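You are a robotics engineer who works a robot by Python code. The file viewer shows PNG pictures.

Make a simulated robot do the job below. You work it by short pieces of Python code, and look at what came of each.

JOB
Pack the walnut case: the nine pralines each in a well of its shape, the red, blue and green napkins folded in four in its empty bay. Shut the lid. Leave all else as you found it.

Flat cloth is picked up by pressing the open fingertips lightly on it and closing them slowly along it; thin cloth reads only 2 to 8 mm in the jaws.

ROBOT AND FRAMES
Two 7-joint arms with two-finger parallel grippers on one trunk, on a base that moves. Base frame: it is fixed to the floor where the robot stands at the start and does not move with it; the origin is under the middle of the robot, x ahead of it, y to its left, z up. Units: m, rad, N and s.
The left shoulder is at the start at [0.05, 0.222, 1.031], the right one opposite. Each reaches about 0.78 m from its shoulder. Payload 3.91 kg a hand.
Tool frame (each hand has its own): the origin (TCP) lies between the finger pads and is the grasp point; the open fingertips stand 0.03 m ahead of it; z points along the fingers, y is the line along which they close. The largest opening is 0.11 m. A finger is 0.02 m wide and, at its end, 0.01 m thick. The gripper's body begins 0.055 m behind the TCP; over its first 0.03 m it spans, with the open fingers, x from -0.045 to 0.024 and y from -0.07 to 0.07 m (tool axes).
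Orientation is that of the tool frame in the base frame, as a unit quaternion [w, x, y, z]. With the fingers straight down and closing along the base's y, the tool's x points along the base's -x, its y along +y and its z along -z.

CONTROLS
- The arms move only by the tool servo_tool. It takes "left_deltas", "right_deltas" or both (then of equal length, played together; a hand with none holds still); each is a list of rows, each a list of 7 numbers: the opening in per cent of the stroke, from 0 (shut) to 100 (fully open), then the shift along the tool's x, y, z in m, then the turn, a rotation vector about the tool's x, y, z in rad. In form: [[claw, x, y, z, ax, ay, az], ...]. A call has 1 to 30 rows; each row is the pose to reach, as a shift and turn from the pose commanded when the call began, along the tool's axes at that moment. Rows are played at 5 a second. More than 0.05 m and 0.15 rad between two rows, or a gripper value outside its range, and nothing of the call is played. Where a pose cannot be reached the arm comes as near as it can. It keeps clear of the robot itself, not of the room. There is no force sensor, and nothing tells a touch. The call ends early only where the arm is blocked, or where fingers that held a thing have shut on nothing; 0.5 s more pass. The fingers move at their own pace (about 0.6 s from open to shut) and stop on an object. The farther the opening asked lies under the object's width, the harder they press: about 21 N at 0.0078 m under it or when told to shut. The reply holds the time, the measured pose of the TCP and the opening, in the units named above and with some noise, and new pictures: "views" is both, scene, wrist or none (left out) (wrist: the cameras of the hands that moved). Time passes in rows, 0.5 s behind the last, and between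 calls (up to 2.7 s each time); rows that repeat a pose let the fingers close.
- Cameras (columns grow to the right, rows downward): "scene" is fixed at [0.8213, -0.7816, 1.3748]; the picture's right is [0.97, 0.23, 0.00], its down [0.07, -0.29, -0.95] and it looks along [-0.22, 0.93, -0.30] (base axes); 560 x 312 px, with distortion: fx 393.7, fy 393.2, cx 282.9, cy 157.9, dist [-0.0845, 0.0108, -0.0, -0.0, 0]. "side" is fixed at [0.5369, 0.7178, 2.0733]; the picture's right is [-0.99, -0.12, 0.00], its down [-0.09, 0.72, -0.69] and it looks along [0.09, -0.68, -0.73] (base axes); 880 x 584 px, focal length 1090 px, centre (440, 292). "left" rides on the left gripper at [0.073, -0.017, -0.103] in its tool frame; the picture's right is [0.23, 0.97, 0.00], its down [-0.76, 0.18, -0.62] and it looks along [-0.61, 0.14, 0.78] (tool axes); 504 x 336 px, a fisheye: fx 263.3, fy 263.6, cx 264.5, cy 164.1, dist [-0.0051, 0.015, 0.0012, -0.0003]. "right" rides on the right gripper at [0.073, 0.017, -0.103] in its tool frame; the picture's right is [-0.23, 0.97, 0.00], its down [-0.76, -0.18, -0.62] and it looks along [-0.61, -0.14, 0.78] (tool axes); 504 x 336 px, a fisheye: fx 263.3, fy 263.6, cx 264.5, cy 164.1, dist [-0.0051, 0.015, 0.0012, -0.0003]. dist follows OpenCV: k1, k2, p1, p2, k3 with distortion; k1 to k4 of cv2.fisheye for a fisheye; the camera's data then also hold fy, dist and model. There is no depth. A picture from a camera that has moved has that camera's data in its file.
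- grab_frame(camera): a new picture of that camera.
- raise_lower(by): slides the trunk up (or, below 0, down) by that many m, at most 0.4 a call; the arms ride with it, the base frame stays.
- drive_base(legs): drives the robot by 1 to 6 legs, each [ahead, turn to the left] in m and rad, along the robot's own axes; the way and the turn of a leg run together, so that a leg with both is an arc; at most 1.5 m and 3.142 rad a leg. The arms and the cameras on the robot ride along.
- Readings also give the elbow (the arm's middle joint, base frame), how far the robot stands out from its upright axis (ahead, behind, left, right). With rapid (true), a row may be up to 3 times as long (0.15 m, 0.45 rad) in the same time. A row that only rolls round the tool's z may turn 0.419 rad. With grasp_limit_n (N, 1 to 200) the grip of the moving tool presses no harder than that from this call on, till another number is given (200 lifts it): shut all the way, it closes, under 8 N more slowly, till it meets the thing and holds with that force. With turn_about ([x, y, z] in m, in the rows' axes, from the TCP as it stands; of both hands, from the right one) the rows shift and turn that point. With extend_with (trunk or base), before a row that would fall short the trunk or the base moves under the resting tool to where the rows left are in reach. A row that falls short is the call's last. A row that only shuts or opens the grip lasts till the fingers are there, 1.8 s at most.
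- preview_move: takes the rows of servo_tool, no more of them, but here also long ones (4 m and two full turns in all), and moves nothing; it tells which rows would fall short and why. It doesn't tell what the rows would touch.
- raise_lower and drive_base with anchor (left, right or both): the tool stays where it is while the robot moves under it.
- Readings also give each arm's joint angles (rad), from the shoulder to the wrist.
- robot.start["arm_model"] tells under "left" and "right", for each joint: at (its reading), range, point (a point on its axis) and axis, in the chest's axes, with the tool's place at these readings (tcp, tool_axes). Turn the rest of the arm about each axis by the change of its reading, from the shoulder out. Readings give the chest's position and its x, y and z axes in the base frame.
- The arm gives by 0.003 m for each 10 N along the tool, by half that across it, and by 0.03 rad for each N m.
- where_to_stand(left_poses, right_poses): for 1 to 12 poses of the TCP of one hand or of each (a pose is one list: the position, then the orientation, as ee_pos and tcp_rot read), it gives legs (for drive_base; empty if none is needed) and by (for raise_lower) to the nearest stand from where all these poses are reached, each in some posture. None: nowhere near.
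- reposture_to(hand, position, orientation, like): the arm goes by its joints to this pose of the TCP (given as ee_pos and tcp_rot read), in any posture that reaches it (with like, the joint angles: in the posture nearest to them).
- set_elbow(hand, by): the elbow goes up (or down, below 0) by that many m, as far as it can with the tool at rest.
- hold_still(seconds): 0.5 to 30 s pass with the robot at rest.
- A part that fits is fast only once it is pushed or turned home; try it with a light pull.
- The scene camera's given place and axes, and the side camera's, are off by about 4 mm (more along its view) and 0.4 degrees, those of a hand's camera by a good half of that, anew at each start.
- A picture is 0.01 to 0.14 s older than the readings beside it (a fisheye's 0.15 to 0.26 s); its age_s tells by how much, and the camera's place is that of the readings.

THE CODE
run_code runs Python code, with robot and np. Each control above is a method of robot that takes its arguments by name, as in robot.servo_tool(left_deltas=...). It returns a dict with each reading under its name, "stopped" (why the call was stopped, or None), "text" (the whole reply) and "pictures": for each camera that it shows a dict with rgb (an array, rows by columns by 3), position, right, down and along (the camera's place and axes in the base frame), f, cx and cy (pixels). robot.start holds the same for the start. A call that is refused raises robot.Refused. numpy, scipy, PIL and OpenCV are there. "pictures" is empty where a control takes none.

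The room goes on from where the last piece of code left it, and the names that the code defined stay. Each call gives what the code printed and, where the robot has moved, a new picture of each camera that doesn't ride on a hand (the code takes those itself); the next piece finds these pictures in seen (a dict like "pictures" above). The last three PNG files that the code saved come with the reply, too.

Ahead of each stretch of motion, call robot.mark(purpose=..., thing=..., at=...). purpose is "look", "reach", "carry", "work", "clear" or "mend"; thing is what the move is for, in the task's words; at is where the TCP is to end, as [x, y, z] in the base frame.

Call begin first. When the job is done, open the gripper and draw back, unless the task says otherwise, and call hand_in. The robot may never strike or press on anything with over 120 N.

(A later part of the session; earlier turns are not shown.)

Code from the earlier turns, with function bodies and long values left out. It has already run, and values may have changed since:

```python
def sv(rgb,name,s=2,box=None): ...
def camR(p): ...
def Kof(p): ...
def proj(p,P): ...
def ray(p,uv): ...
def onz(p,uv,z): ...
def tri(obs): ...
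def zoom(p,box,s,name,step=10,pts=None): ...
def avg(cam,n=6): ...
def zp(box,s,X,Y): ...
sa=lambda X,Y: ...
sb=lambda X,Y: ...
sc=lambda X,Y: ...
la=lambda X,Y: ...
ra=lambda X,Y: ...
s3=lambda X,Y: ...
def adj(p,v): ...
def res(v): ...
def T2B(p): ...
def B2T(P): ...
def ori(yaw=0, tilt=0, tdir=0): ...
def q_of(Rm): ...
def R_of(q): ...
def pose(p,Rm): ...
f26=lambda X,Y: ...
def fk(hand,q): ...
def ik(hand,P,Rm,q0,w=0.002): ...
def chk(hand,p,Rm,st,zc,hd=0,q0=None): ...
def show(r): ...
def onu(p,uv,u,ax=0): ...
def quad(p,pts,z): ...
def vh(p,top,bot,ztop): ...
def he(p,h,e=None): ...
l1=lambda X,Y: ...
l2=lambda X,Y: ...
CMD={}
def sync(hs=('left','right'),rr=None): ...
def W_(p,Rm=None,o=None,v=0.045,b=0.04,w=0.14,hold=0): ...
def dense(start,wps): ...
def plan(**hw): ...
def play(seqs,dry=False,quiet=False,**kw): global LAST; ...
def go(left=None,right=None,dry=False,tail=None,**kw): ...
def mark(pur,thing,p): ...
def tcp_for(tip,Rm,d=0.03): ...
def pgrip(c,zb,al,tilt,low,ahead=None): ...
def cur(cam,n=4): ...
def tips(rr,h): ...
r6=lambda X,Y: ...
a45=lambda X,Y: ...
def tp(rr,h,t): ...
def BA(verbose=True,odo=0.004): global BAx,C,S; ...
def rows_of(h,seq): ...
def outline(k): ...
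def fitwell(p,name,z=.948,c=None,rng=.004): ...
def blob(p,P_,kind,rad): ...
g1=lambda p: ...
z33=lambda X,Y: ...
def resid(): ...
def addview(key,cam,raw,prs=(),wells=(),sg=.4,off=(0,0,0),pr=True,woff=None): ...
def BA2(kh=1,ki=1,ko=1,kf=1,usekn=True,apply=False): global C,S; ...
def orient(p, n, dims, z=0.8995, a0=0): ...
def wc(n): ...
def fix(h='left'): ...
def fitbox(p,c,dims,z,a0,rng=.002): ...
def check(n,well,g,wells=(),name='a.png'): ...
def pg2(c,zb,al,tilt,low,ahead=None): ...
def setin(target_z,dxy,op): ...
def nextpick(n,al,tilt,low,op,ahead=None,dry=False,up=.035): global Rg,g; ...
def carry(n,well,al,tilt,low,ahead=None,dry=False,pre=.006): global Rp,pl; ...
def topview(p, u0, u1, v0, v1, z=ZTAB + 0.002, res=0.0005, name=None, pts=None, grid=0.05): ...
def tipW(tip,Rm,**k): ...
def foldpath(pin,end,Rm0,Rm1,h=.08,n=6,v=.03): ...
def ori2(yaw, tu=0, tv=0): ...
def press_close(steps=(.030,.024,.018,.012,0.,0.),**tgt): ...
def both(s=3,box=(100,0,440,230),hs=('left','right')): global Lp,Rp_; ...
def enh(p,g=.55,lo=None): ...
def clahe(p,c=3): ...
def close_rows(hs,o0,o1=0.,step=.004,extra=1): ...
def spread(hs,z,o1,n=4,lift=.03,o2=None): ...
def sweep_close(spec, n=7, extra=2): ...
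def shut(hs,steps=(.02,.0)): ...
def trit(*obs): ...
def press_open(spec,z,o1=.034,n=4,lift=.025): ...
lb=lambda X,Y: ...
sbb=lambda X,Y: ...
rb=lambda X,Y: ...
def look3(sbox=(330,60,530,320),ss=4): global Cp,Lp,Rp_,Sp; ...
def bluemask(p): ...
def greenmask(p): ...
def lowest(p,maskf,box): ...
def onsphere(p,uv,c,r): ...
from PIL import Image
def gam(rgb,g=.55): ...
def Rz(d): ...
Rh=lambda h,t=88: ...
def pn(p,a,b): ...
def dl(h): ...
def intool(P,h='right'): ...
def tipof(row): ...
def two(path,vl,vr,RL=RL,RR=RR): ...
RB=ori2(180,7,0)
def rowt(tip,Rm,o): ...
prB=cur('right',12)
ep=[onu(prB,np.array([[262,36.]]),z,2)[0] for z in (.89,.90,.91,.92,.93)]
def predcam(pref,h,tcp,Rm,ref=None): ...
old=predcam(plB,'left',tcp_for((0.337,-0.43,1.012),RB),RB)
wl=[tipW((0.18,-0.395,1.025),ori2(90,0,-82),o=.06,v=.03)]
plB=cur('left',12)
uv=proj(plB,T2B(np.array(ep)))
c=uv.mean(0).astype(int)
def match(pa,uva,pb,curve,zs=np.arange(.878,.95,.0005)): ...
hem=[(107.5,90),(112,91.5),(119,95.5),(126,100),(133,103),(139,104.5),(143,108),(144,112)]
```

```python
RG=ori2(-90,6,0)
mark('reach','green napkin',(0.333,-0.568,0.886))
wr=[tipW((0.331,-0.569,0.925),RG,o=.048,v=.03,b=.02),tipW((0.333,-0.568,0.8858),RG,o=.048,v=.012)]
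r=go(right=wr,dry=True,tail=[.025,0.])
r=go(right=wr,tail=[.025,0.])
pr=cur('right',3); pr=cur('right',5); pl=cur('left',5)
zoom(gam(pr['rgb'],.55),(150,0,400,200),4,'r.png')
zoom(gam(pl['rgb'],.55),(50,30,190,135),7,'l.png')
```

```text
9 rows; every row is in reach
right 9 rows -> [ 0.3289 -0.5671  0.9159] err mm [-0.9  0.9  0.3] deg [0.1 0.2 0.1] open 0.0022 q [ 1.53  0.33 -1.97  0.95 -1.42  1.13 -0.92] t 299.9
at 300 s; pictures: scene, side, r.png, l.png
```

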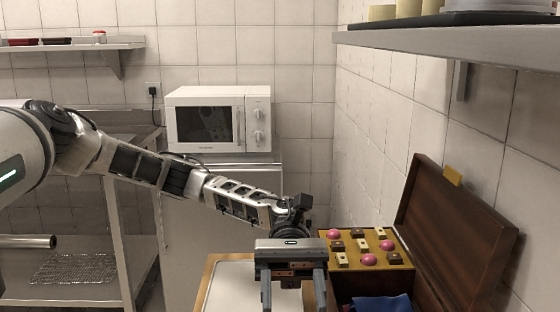

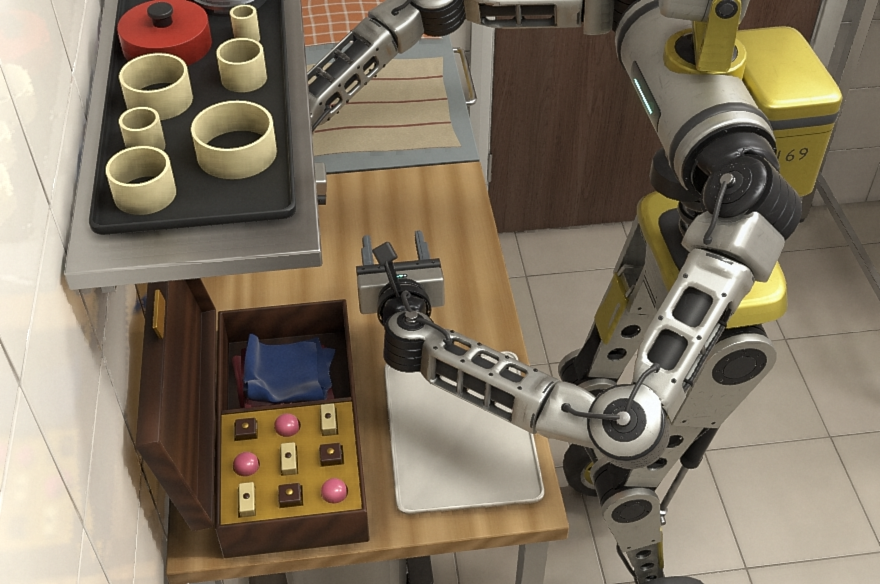

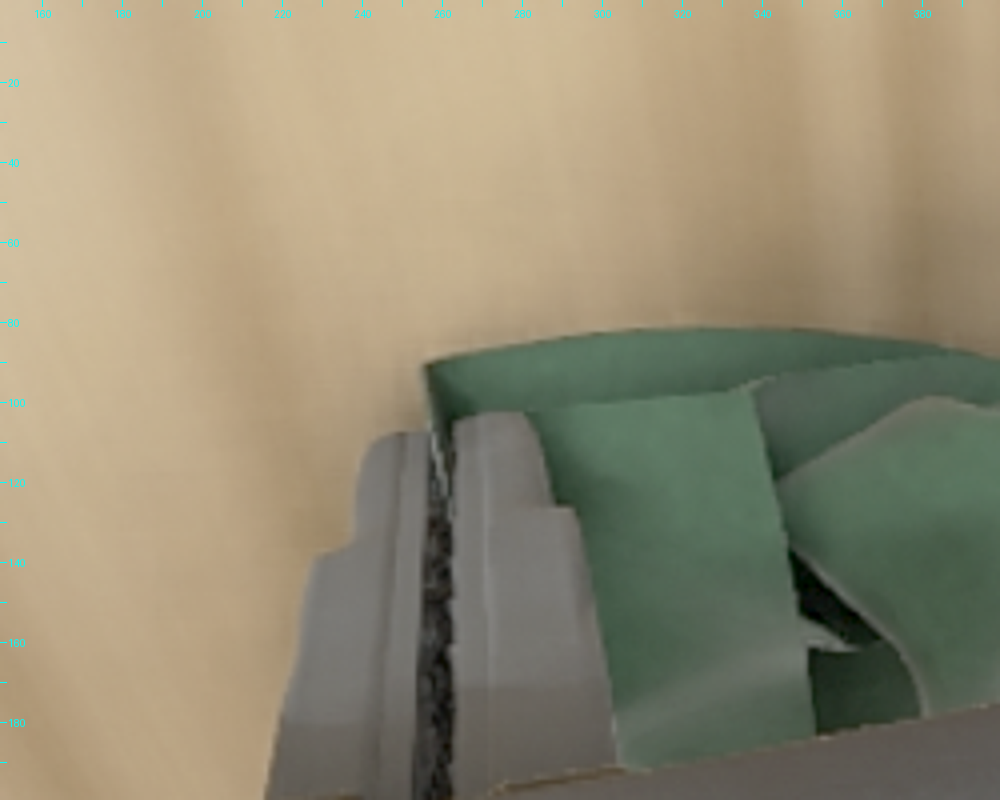

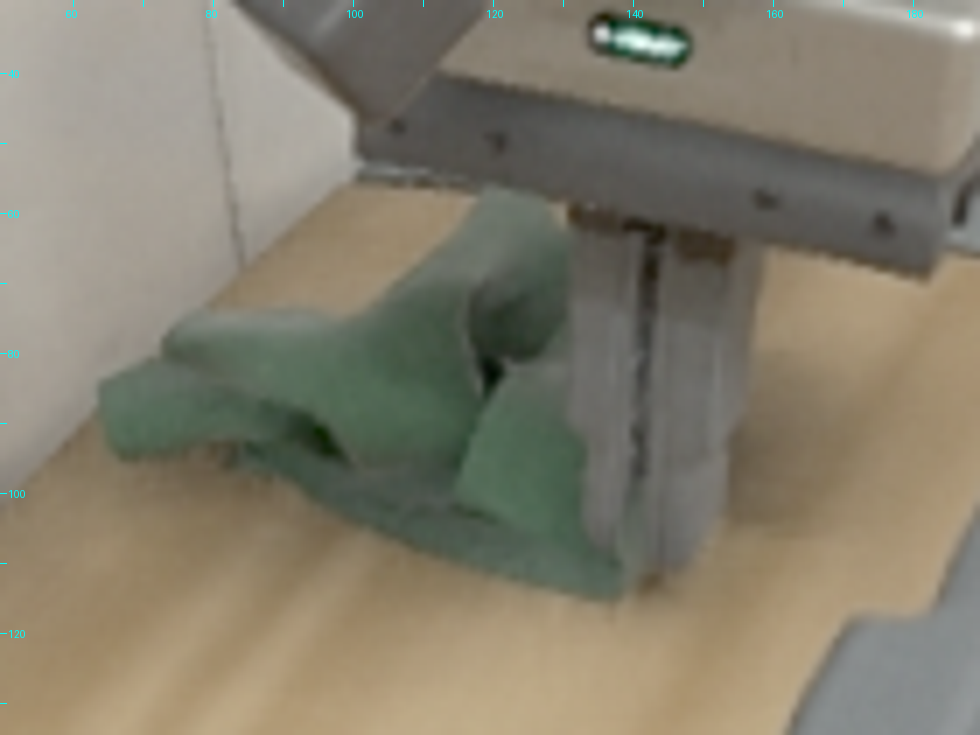

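```python
mark('carry','green napkin',(0.14,-0.54,1.24))
wr=[tipW((0.315,-0.568,0.97),ori2(-90,10,0),v=.025),tipW((0.24,-0.56,1.045),ori2(-90,16,0),v=.03),tipW((0.165,-0.55,1.13),ori2(-90,20,5),v=.03),tipW((0.142,-0.542,1.21),ori2(-90,20,8),v=.025),tipW((0.14,-0.54,1.24),ori2(-90,20,10),v=.012)]
r=go(right=wr,dry=True)
r=go(right=wr)
pl=cur('left',4); pl=cur('left',5); ps=cur('side',5); pc=cur('scene',4)
Image.fromarray(gam(pl['rgb'],.6)).resize((1008,672),Image.BICUBIC).save('l.png')
zoom(gam(ps['rgb'],.55),(350,20,490,270),4,'s.png')
```

```text
18 rows; every row is in reach
right 18 rows -> [ 0.1295 -0.5446  1.2686] err mm [-0.4  0.6  0.8] deg [-0.  -0.1 -0.2] open 0.0022 q [ 2.35  0.8  -1.7   1.96 -1.16  1.48 -0.39] t 304.0
at 307 s; pictures: scene, side, l.png, s.png
```

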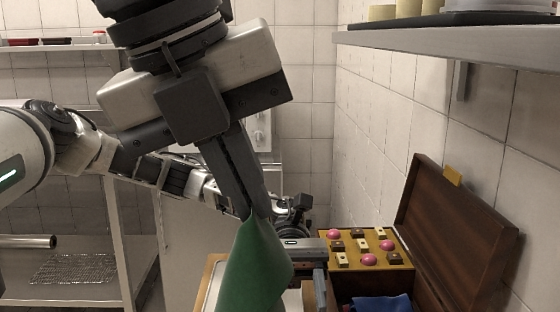

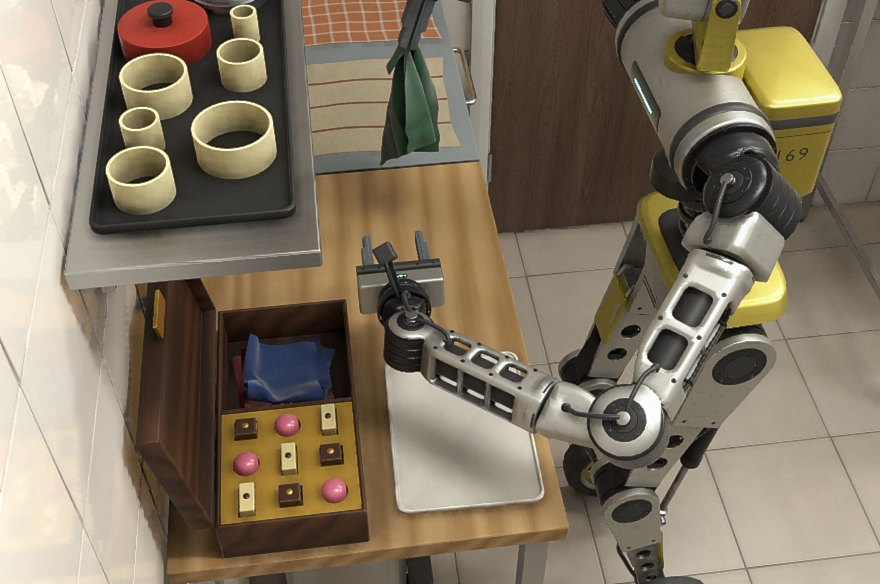

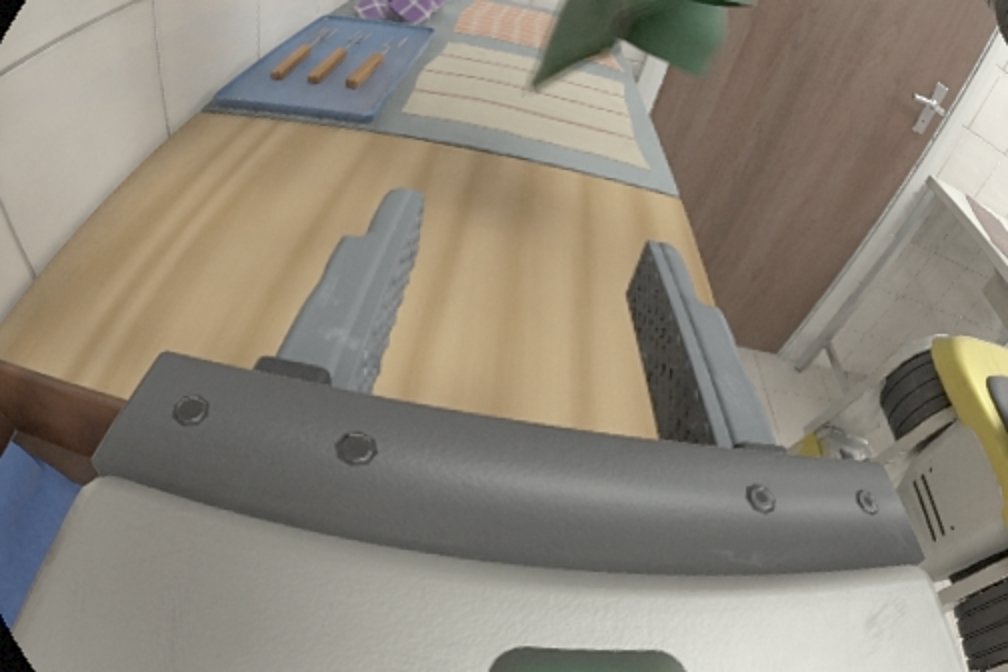

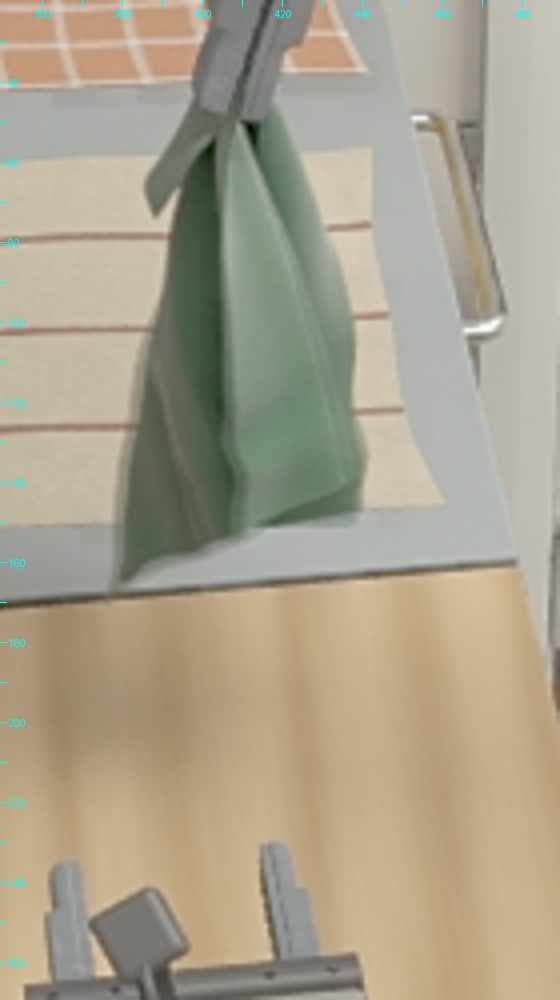

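```python
for k in range(10):
    p=cur('left',1); 
    print(lowest(p,greenmask,(230,0,400,90)),end='; ')
pl=cur('left',5); ps=cur('side',5); pr=cur('right',5); pc=cur('scene',5)
zoom(clahe(pl,2.),(240,0,400,70),6,'l.png')
zoom(gam(ps['rgb'],.55),(360,30,460,180),6.5,'s.png')
Image.fromarray(gam(pr['rgb'],.6)).resize((1008,672),Image.BICUBIC).save('r.png')
```

```text
[347.54545455  37.5       ]; [348.14285714  38.5       ]; [348.14285714  38.5       ]; [348.16666667  38.5       ]; [348.14285714  38.5       ]; [348.5  38.5]; [348.14285714  38.5       ]; [348.2  38.5]; [348.5  38.5]; [348.14285714  38.5       ];
at 307 s; pictures: l.png, s.png, r.png
```

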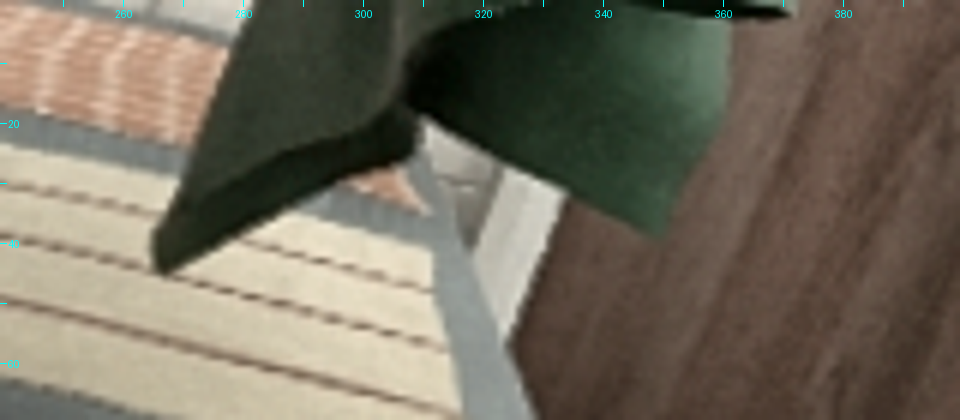

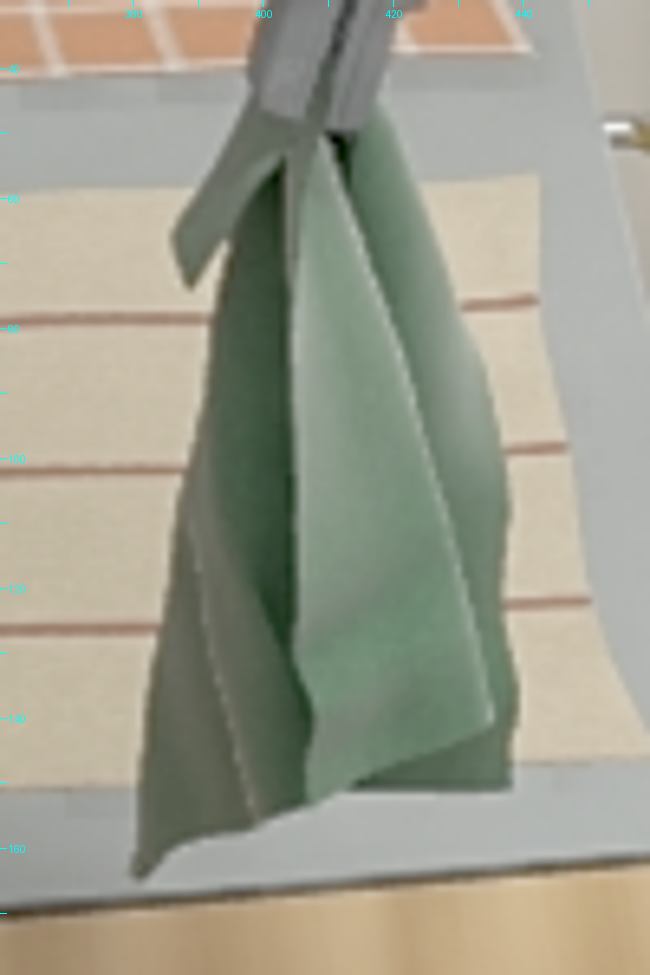

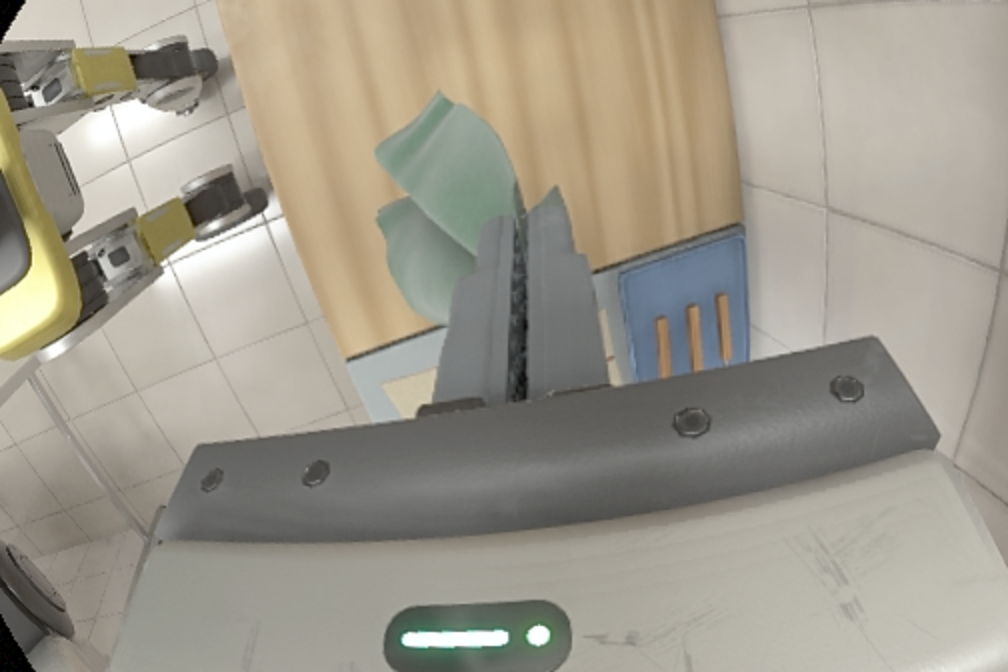

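```python
print('low',trit((pl,(267,44.5)),(ps,(380.5,164.5))))
print('far corner',trit((pl,(349,38.5)),(ps,(437.5,151))),trit((pl,(349,38.5)),(ps,(437.5,151)),(pr,(189,106))))
print('Y',trit((ps,(435,141)),(pr,(188,77))),trit((ps,(435,141)),(pr,(188,77)),(pl,(371,1.5))))
print('fold',trit((ps,(406,153)),(pr,(220,46))))
print('X',trit((ps,(388.5,73.5)),(pr,(278,93))))
zoom(clahe(pr,2.),(170,35,300,175),7,'r.png')
zoom(clahe(pc,2.),(190,190,320,312),7,'c.png')
```

```text
low (array([ 0.1782, -0.5842,  1.0011]), np.float64(0.4))
far corner (array([ 0.0961, -0.5522,  1.0451]), np.float64(0.6)) (array([ 0.0948, -0.5548,  1.0439]), np.float64(1.2))
Y (array([ 0.1038, -0.5148,  1.094 ]), np.float64(0.1)) (array([ 0.1041, -0.5144,  1.0953]), np.float64(0.9))
fold (array([ 0.1467, -0.493 ,  1.0942]), np.float64(0.9))
X (array([ 0.1638, -0.5365,  1.1994]), np.float64(0.9))
at 307 s; pictures: r.png, c.png
```

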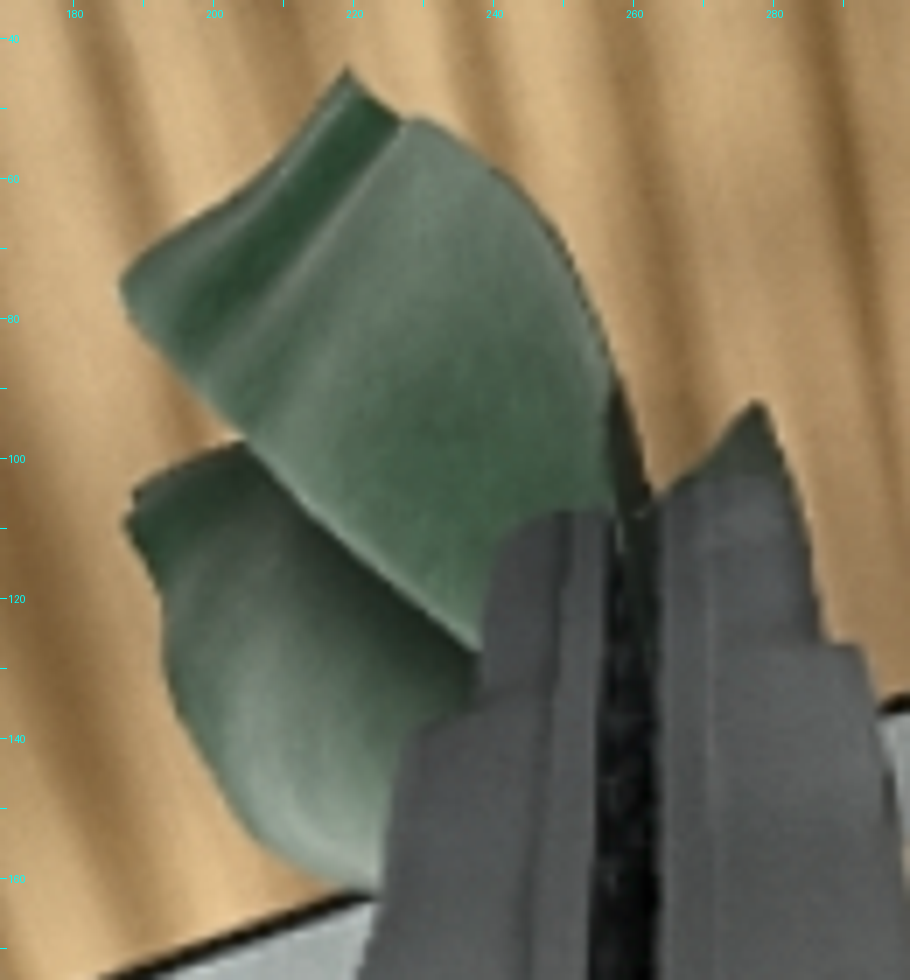

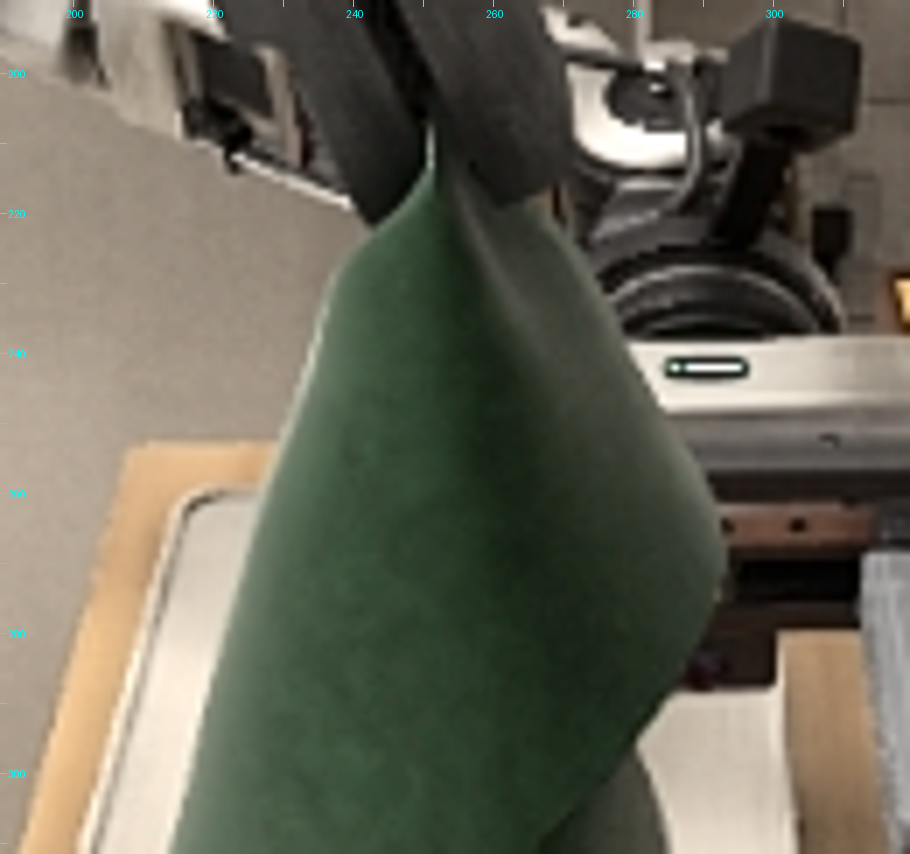

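```python
Lh=lambda h,t=88: Rz(h-270)@ori2(90,0,-t)
RG2=Rz(45)@ori2(-90,20,10)
wr=[tipW((0.14,-0.54,1.24),Rz(8)@ori2(-90,20,10),w=.06),tipW((0.14,-0.54,1.24),Rz(37)@ori2(-90,20,10),w=.09),tipW((0.14,-0.54,1.24),RG2,w=.04)]
wl=[tipW((0.134,-0.435,1.10),Lh(252),o=.04,v=.015)]
r=go(left=wl,right=wr,dry=True)
mark('reach','green napkin',(0.134,-0.435,1.10))
r=go(left=wl,right=wr)
for k in range(6): p=cur('left',2)
pl=cur('left',5); ps=cur('side',5); pr=cur('right',5)
Yp=np.array([[0.112,-0.502,1.094]])
Image.fromarray(gam(pl['rgb'],.6)).resize((1008,672),Image.BICUBIC).save('l.png')
zoom(gam(ps['rgb'],.55),(360,30,480,200),5.5,'s.png',pts=proj(ps,T2B(Yp)))
zoom(clahe(pr,2.),(170,25,300,175),6,'r.png',pts=proj(pr,T2B(Yp)))
print(proj(pl,T2B(Yp)))
```

```text
13 rows; every row is in reach
left 13 rows -> [ 0.1429 -0.4064  1.1021] err mm [-0.3  0.1  1.1] deg [-0.3 -0.2 -0. ] open 0.041 q [ 0.97  0.59 -1.07  1.57 -0.59  1.11 -1.43] t 309.5
right 13 rows -> [ 0.1366 -0.5505  1.2685] err mm [0.1 0.3 0.7] deg [ 0.1 -0.   0. ] open 0.0022 q [ 2.17  0.86 -1.57  1.8  -0.99  1.53 -1.31] t 309.5
[[263.87014584  84.14612934]]
at 310 s; pictures: scene, side, l.png, s.png, r.png
```

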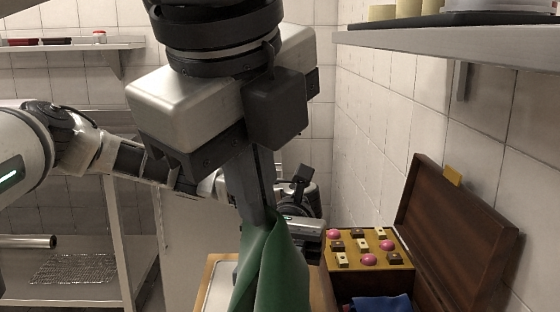

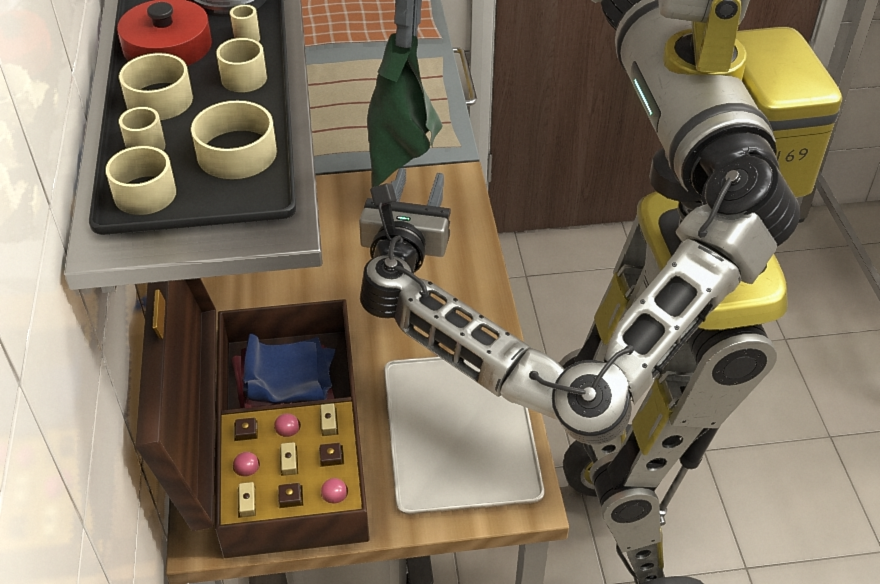

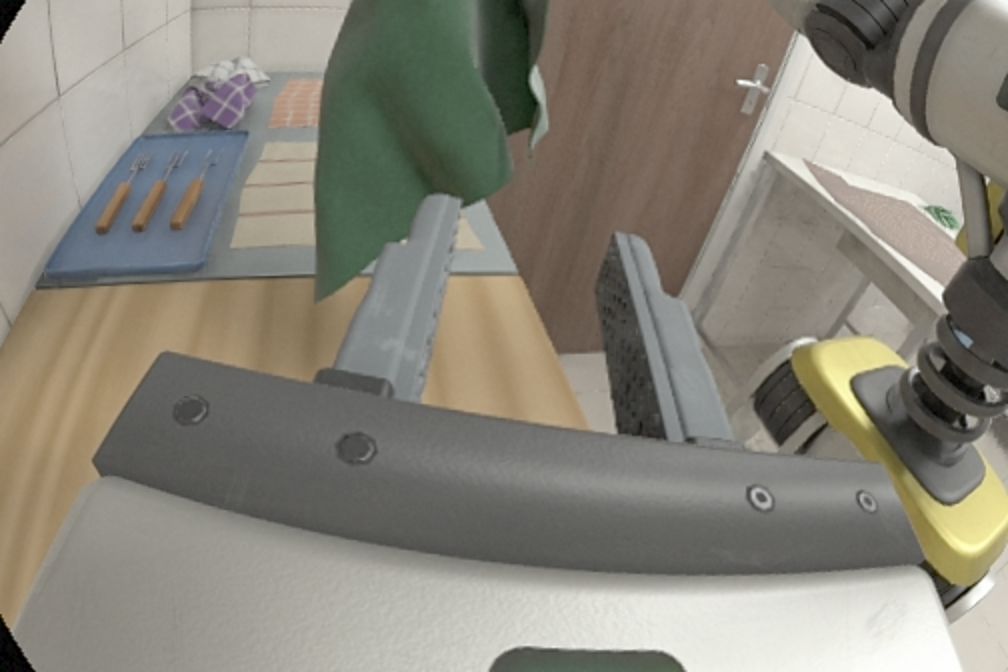

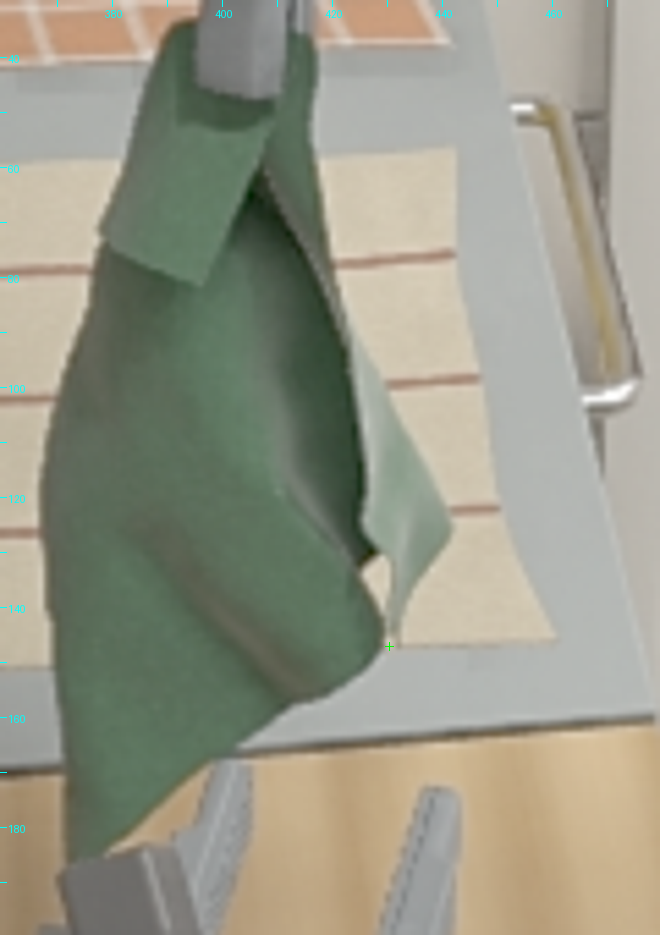

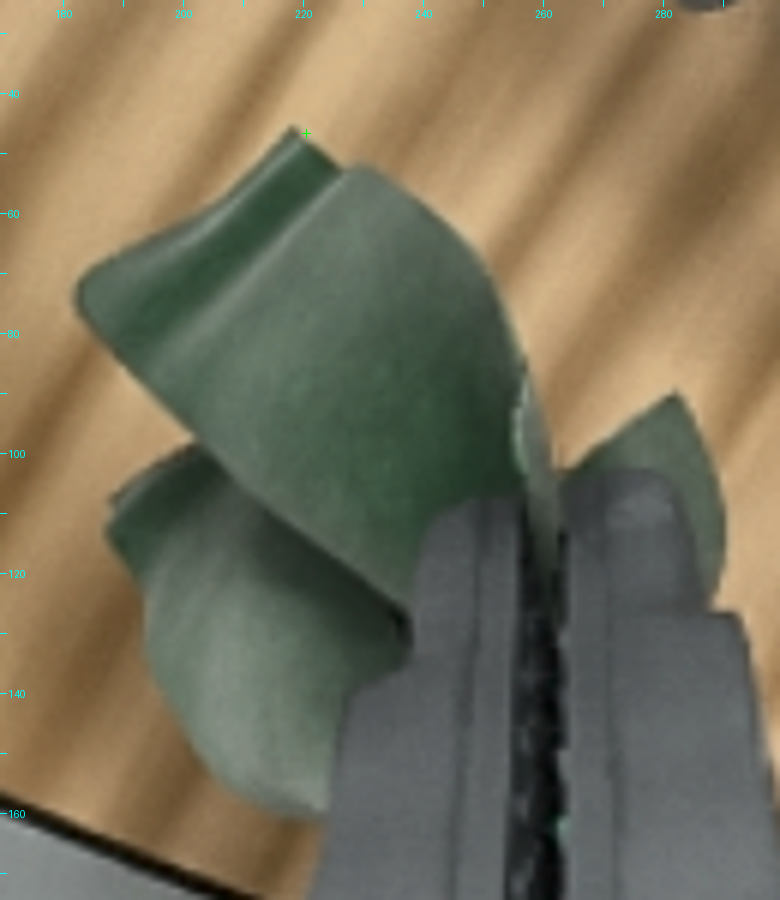

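```python
zoom(clahe(pl,2.),(230,0,300,110),8,'l.png')
print('Y',trit((ps,(431,147)),(pr,(218.5,45.5))),trit((ps,(431,147)),(pr,(218.5,45.5)),(pl,(265.5,79))))
print('kink',trit((ps,(425.5,124)),(pr,(228,52.5)),(pl,(265,40))))
print('fold',trit((ps,(442,125)),(pr,(183,73)),(pl,(274,62))))
print('bulge',trit((ps,(429,143)),(pl,(256,85))))
```

```text
Y (array([ 0.1102, -0.502 ,  1.0939]), np.float64(0.6)) (array([ 0.1106, -0.502 ,  1.0966]), np.float64(2.5))
kink (array([ 0.1176, -0.5073,  1.1299]), np.float64(1.2))
fold (array([ 0.0899, -0.5448,  1.0987]), np.float64(0.5))
bulge (array([ 0.1107, -0.5237,  1.0834]), np.float64(0.6))
at 310 s; pictures: l.png
```

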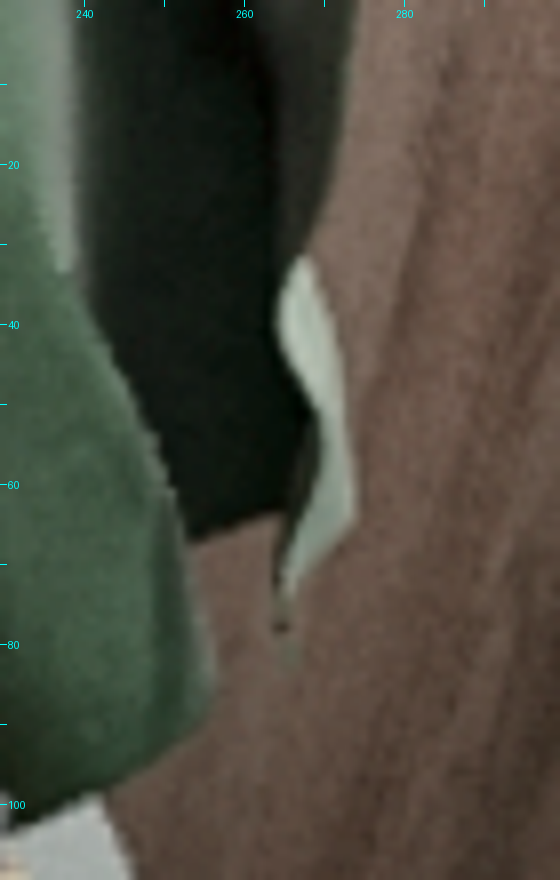

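```python
cv_=[(236,15),(237,30),(243,44),(250,58),(254,73),(256,85),(252,93)]
for a in [(410,118),(416,124),(422,130),(427,137)]:
    print(a,match(ps,a,pl,cv_,zs=np.arange(1.04,1.17,.0005)))
Y=np.array([0.1104,-0.502,1.094]); d,l=dl(248)
fin=Y+d*.021+[0,0,.012]-l*.001
print(fin,l)
wl=[tipW(Y-d*.015+[0,0,.012]-l*.001,Lh(249),o=.024,v=.02,b=.01),tipW(fin,Lh(248),o=.022,v=.012)]
r=go(left=wl,dry=True)
```

```text
(410, 118) (array([ 0.1381, -0.5196,  1.1345]), np.float64(0.1))
(416, 124) (array([ 0.1294, -0.5243,  1.1195]), np.float64(0.0))
(422, 130) (array([ 0.121 , -0.5243,  1.108 ]), np.float64(0.1))
(427, 137) (array([ 0.1139, -0.5252,  1.094 ]), np.float64(0.2))
[ 0.10160608 -0.52109625  1.106     ] [ 0.92718385 -0.37460659  0.        ]
7 rows; every row is in reach
at 310 s; pictures: scene, side
```

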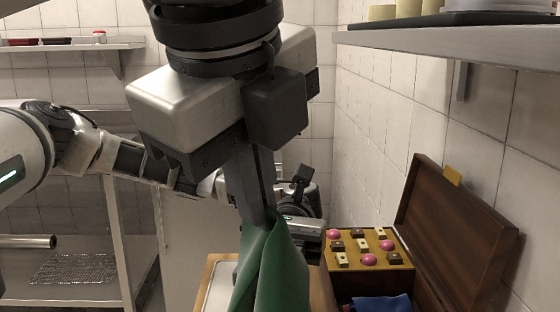

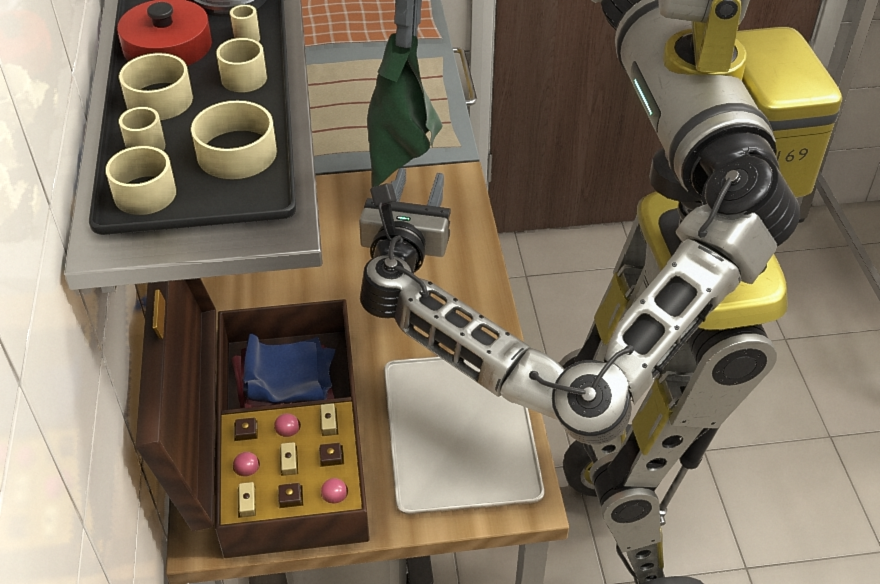

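```python
fin=Y+d*.021+[0,0,.0115]-l*.002
wl=[tipW(Y-d*.015+[0,0,.0115]-l*.001,Lh(249),o=.024,v=.02,b=.01),tipW(fin,Lh(248),o=.021,v=.011)]
mark('reach','green napkin',fin)
r=go(left=wl,tail=[.018,0.])
pl=cur('left',3); pl=cur('left',5); ps=cur('side',5); pr=cur('right',5)
zoom(gam(pl['rgb'],.55),(190,30,340,180),6,'l.png')
zoom(gam(ps['rgb'],.55),(360,30,480,200),5.5,'s.png')
zoom(clahe(pr,2.),(170,0,300,175),5.5,'r.png')
```

```text
left 10 rows -> [ 0.1117 -0.4933  1.1076] err mm [-0.2 -0.4  1.1] deg [-0.3 -0.   0.3] open 0.0018 q [ 1.    0.4  -1.14  1.58 -0.68  0.98 -1.35] t 312.4
at 313 s; pictures: scene, side, l.png, s.png, r.png
```

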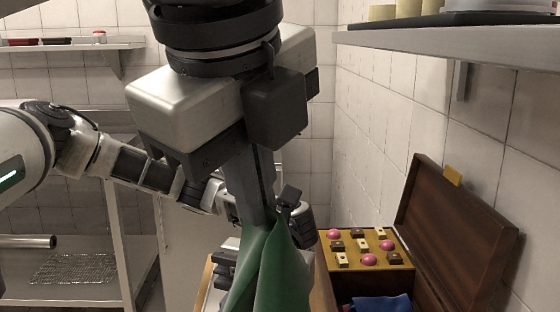

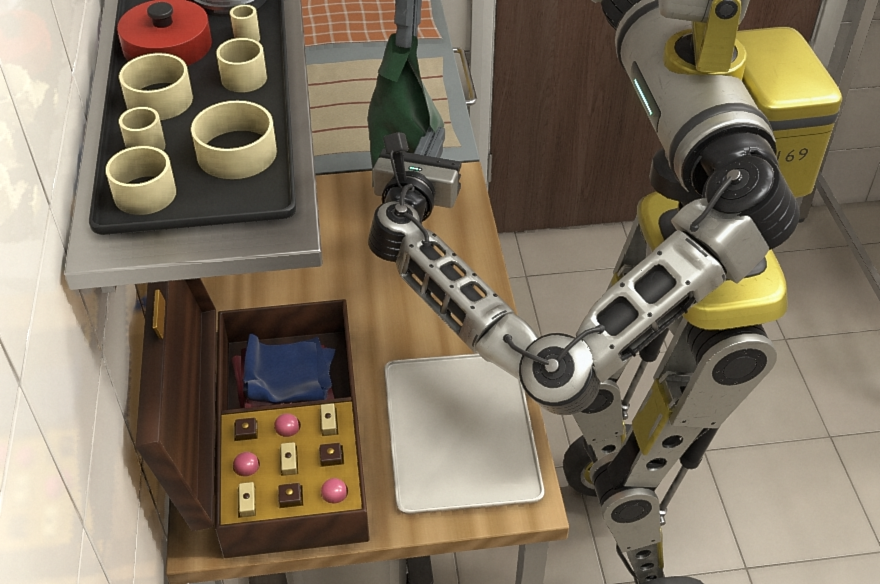

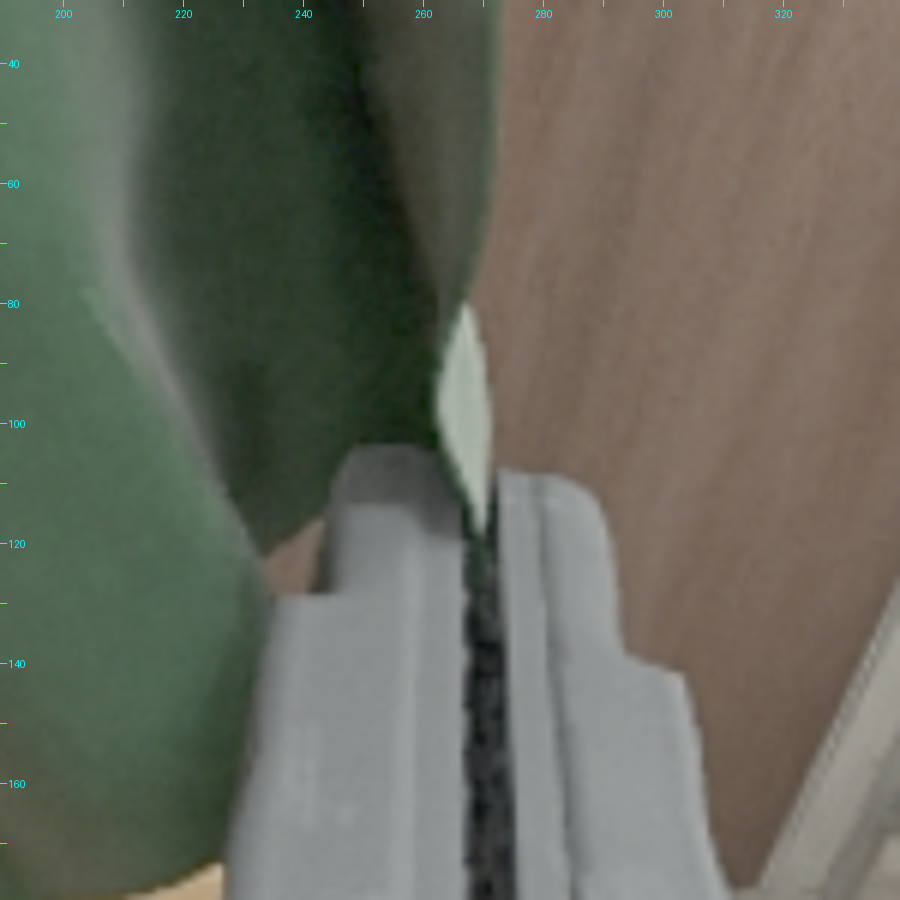

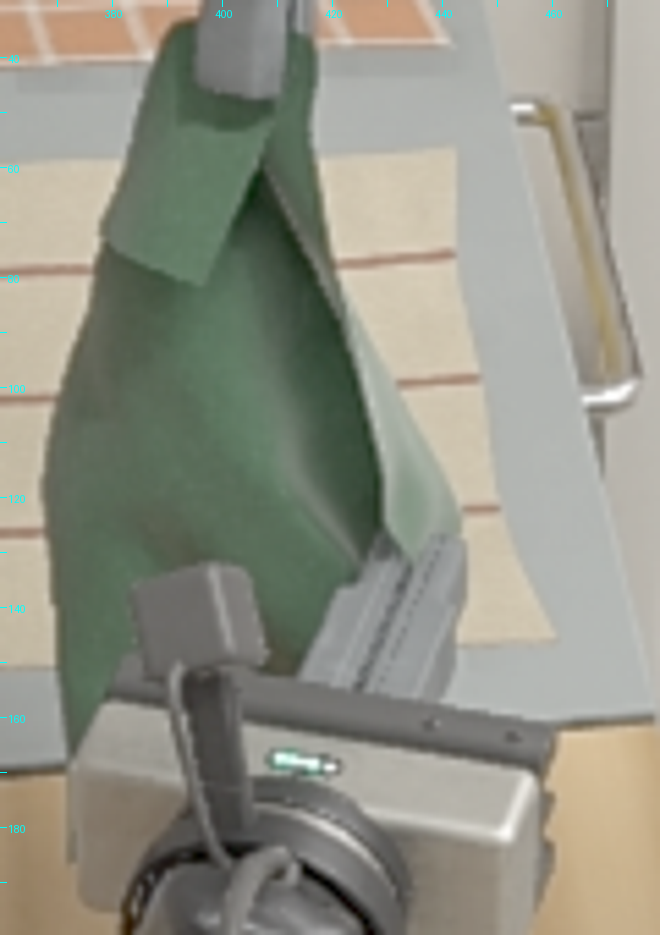

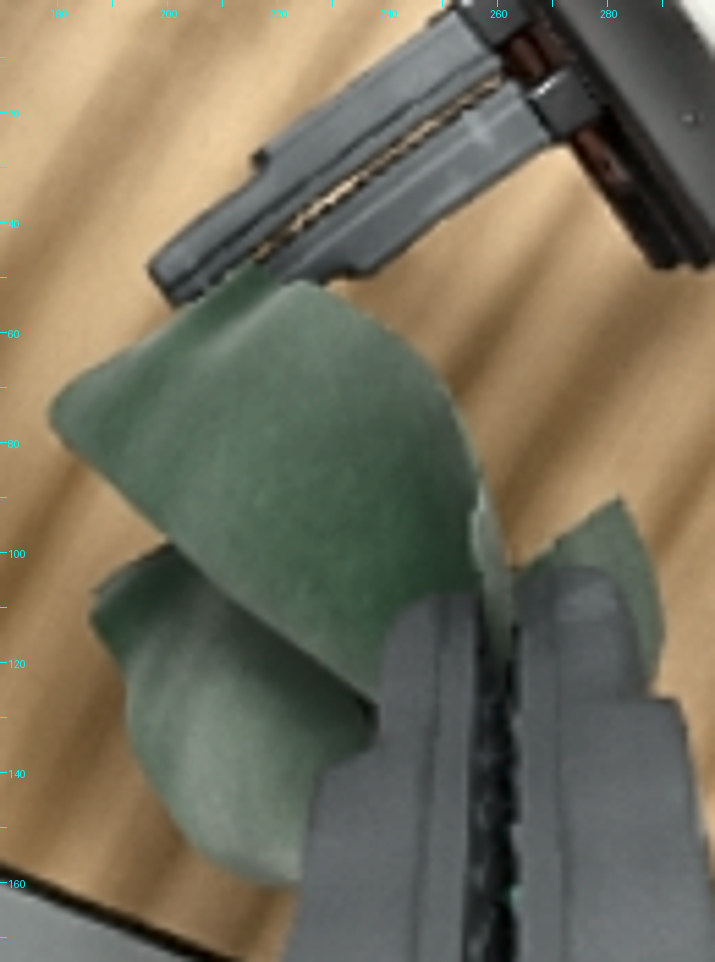

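```python
wl=[tipW((0.105,-0.478,1.14),Lh(256,60),v=.025,w=.12),tipW((0.11,-0.45,1.19),ori2(110,0,-25),v=.025),tipW((0.11,-0.432,1.228),ori2(175,0,-8),v=.025),tipW((0.11,-0.42,1.24),ori2(245,0,-10),v=.02)]
wr=[tipW((0.135,-0.572,1.225),ori2(-70,12,35),v=.02,w=.09),tipW((0.13,-0.575,1.19),ori2(-85,3,62),v=.02,w=.07),tipW((0.13,-0.535,1.15),ori2(-90,0,80),v=.015,w=.05),tipW((0.132,-0.475,1.118),ori2(-90,0,88),v=.012,w=.05)]
sq=plan(left=wl,right=wr)
n=len(sq['left']); print(n,len(sq['right']))
for i in range(0,n,2):
    a=tipof(sq['left'][i]); b=tipof(sq['right'][i]); print(i,a.round(3),b.round(3),np.linalg.norm(a-b).round(3))
r=go(left=wl,right=wr,dry=True)
```

```text
33 33
0 [ 0.101 -0.517  1.109] [ 0.139 -0.543  1.239] 0.138
2 [ 0.102 -0.502  1.121] [ 0.137 -0.555  1.233] 0.128
4 [ 0.104 -0.487  1.135] [ 0.136 -0.565  1.226] 0.124
6 [ 0.106 -0.477  1.147] [ 0.135 -0.57   1.219] 0.121
8 [ 0.108 -0.47   1.156] [ 0.133 -0.572  1.212] 0.119
10 [ 0.109 -0.464  1.167] [ 0.132 -0.573  1.205] 0.118
12 [ 0.11  -0.457  1.178] [ 0.131 -0.572  1.197] 0.118
14 [ 0.11  -0.451  1.188] [ 0.13  -0.569  1.189] 0.12
16 [ 0.111 -0.446  1.198] [ 0.13  -0.563  1.18 ] 0.12
18 [ 0.111 -0.442  1.208] [ 0.13  -0.556  1.171] 0.121
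20 [ 0.111 -0.437  1.216] [ 0.13  -0.546  1.162] 0.123
22 [ 0.11  -0.433  1.223] [ 0.13  -0.535  1.154] 0.125
24 [ 0.11  -0.43   1.228] [ 0.13  -0.524  1.145] 0.127
26 [ 0.11  -0.427  1.232] [ 0.131 -0.512  1.138] 0.129
28 [ 0.11  -0.425  1.235] [ 0.131 -0.498  1.13 ] 0.13
30 [ 0.11  -0.422  1.238] [ 0.132 -0.485  1.123] 0.133
32 [ 0.11 -0.42  1.24] [ 0.132 -0.475  1.118] 0.136
33 rows; every row is in reach
at 313 s; pictures: scene, side
```

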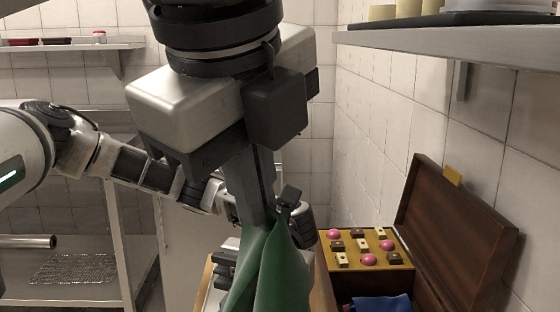

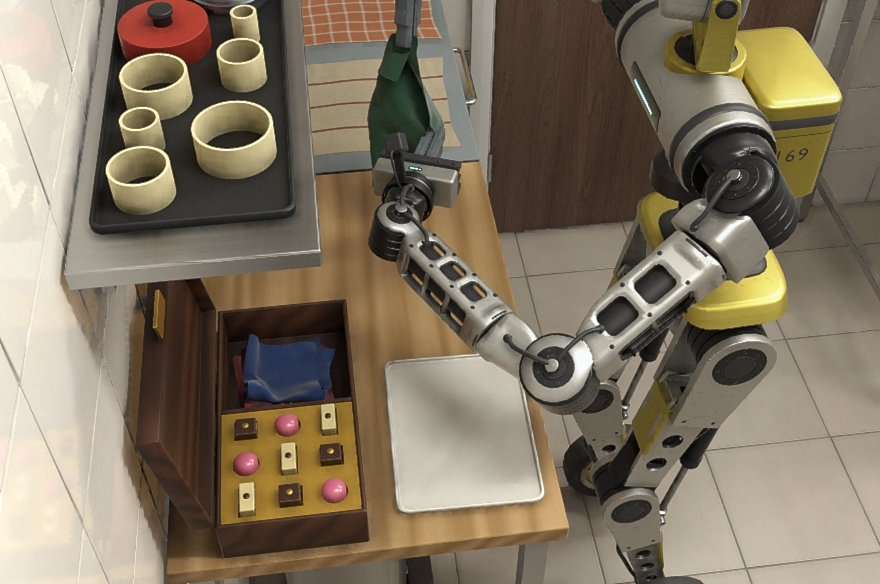

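```python
mark('work','green napkin',(0.11,-0.42,1.24))
RH=ori2(-90,0,88)
sq['right']+=[rowt((0.132,-0.475,1.117),RH,.025),rowt((0.132,-0.478,1.115),RH,.05),rowt((0.133,-0.49,1.11),RH,.05),rowt((0.135,-0.512,1.095),RH,.05),rowt((0.138,-0.535,1.078),RH,.05),rowt((0.14,-0.55,1.065),RH,.05),rowt((0.14,-0.555,1.06),RH,.05)]
sq['left']+=[sq['left'][-1]]*7
r=play(sq)
for k in range(8): p=cur('right',2)
pr=cur('right',5); ps=cur('side',5); pc=cur('scene',5)
Image.fromarray(gam(pr['rgb'],.6)).resize((1008,672),Image.BICUBIC).save('r.png')
zoom(gam(ps['rgb'],.55),(380,85,510,300),4.5,'s.png')
zoom(gam(pc['rgb'],.55),(180,150,300,312),5.5,'c.png')
```

```text
left 40 rows -> [ 0.1102 -0.4142  1.2712] err mm [0.2 0.6 1.7] deg [-0.2  0.1 -0.3] open 0.0018 q [ 2.53  0.22 -2.02  1.52 -0.54  1.37  2.13] t 321.8
right 40 rows -> [ 0.1392 -0.5848  1.0613] err mm [-0.8  0.2  0.3] deg [-0.  -0.1  0.1] open 0.0499 q [ 1.24  1.23 -1.67  1.75  0.02  1.   -2.01] t 321.8
at 325 s; pictures: scene, side, r.png, s.png, c.png
```

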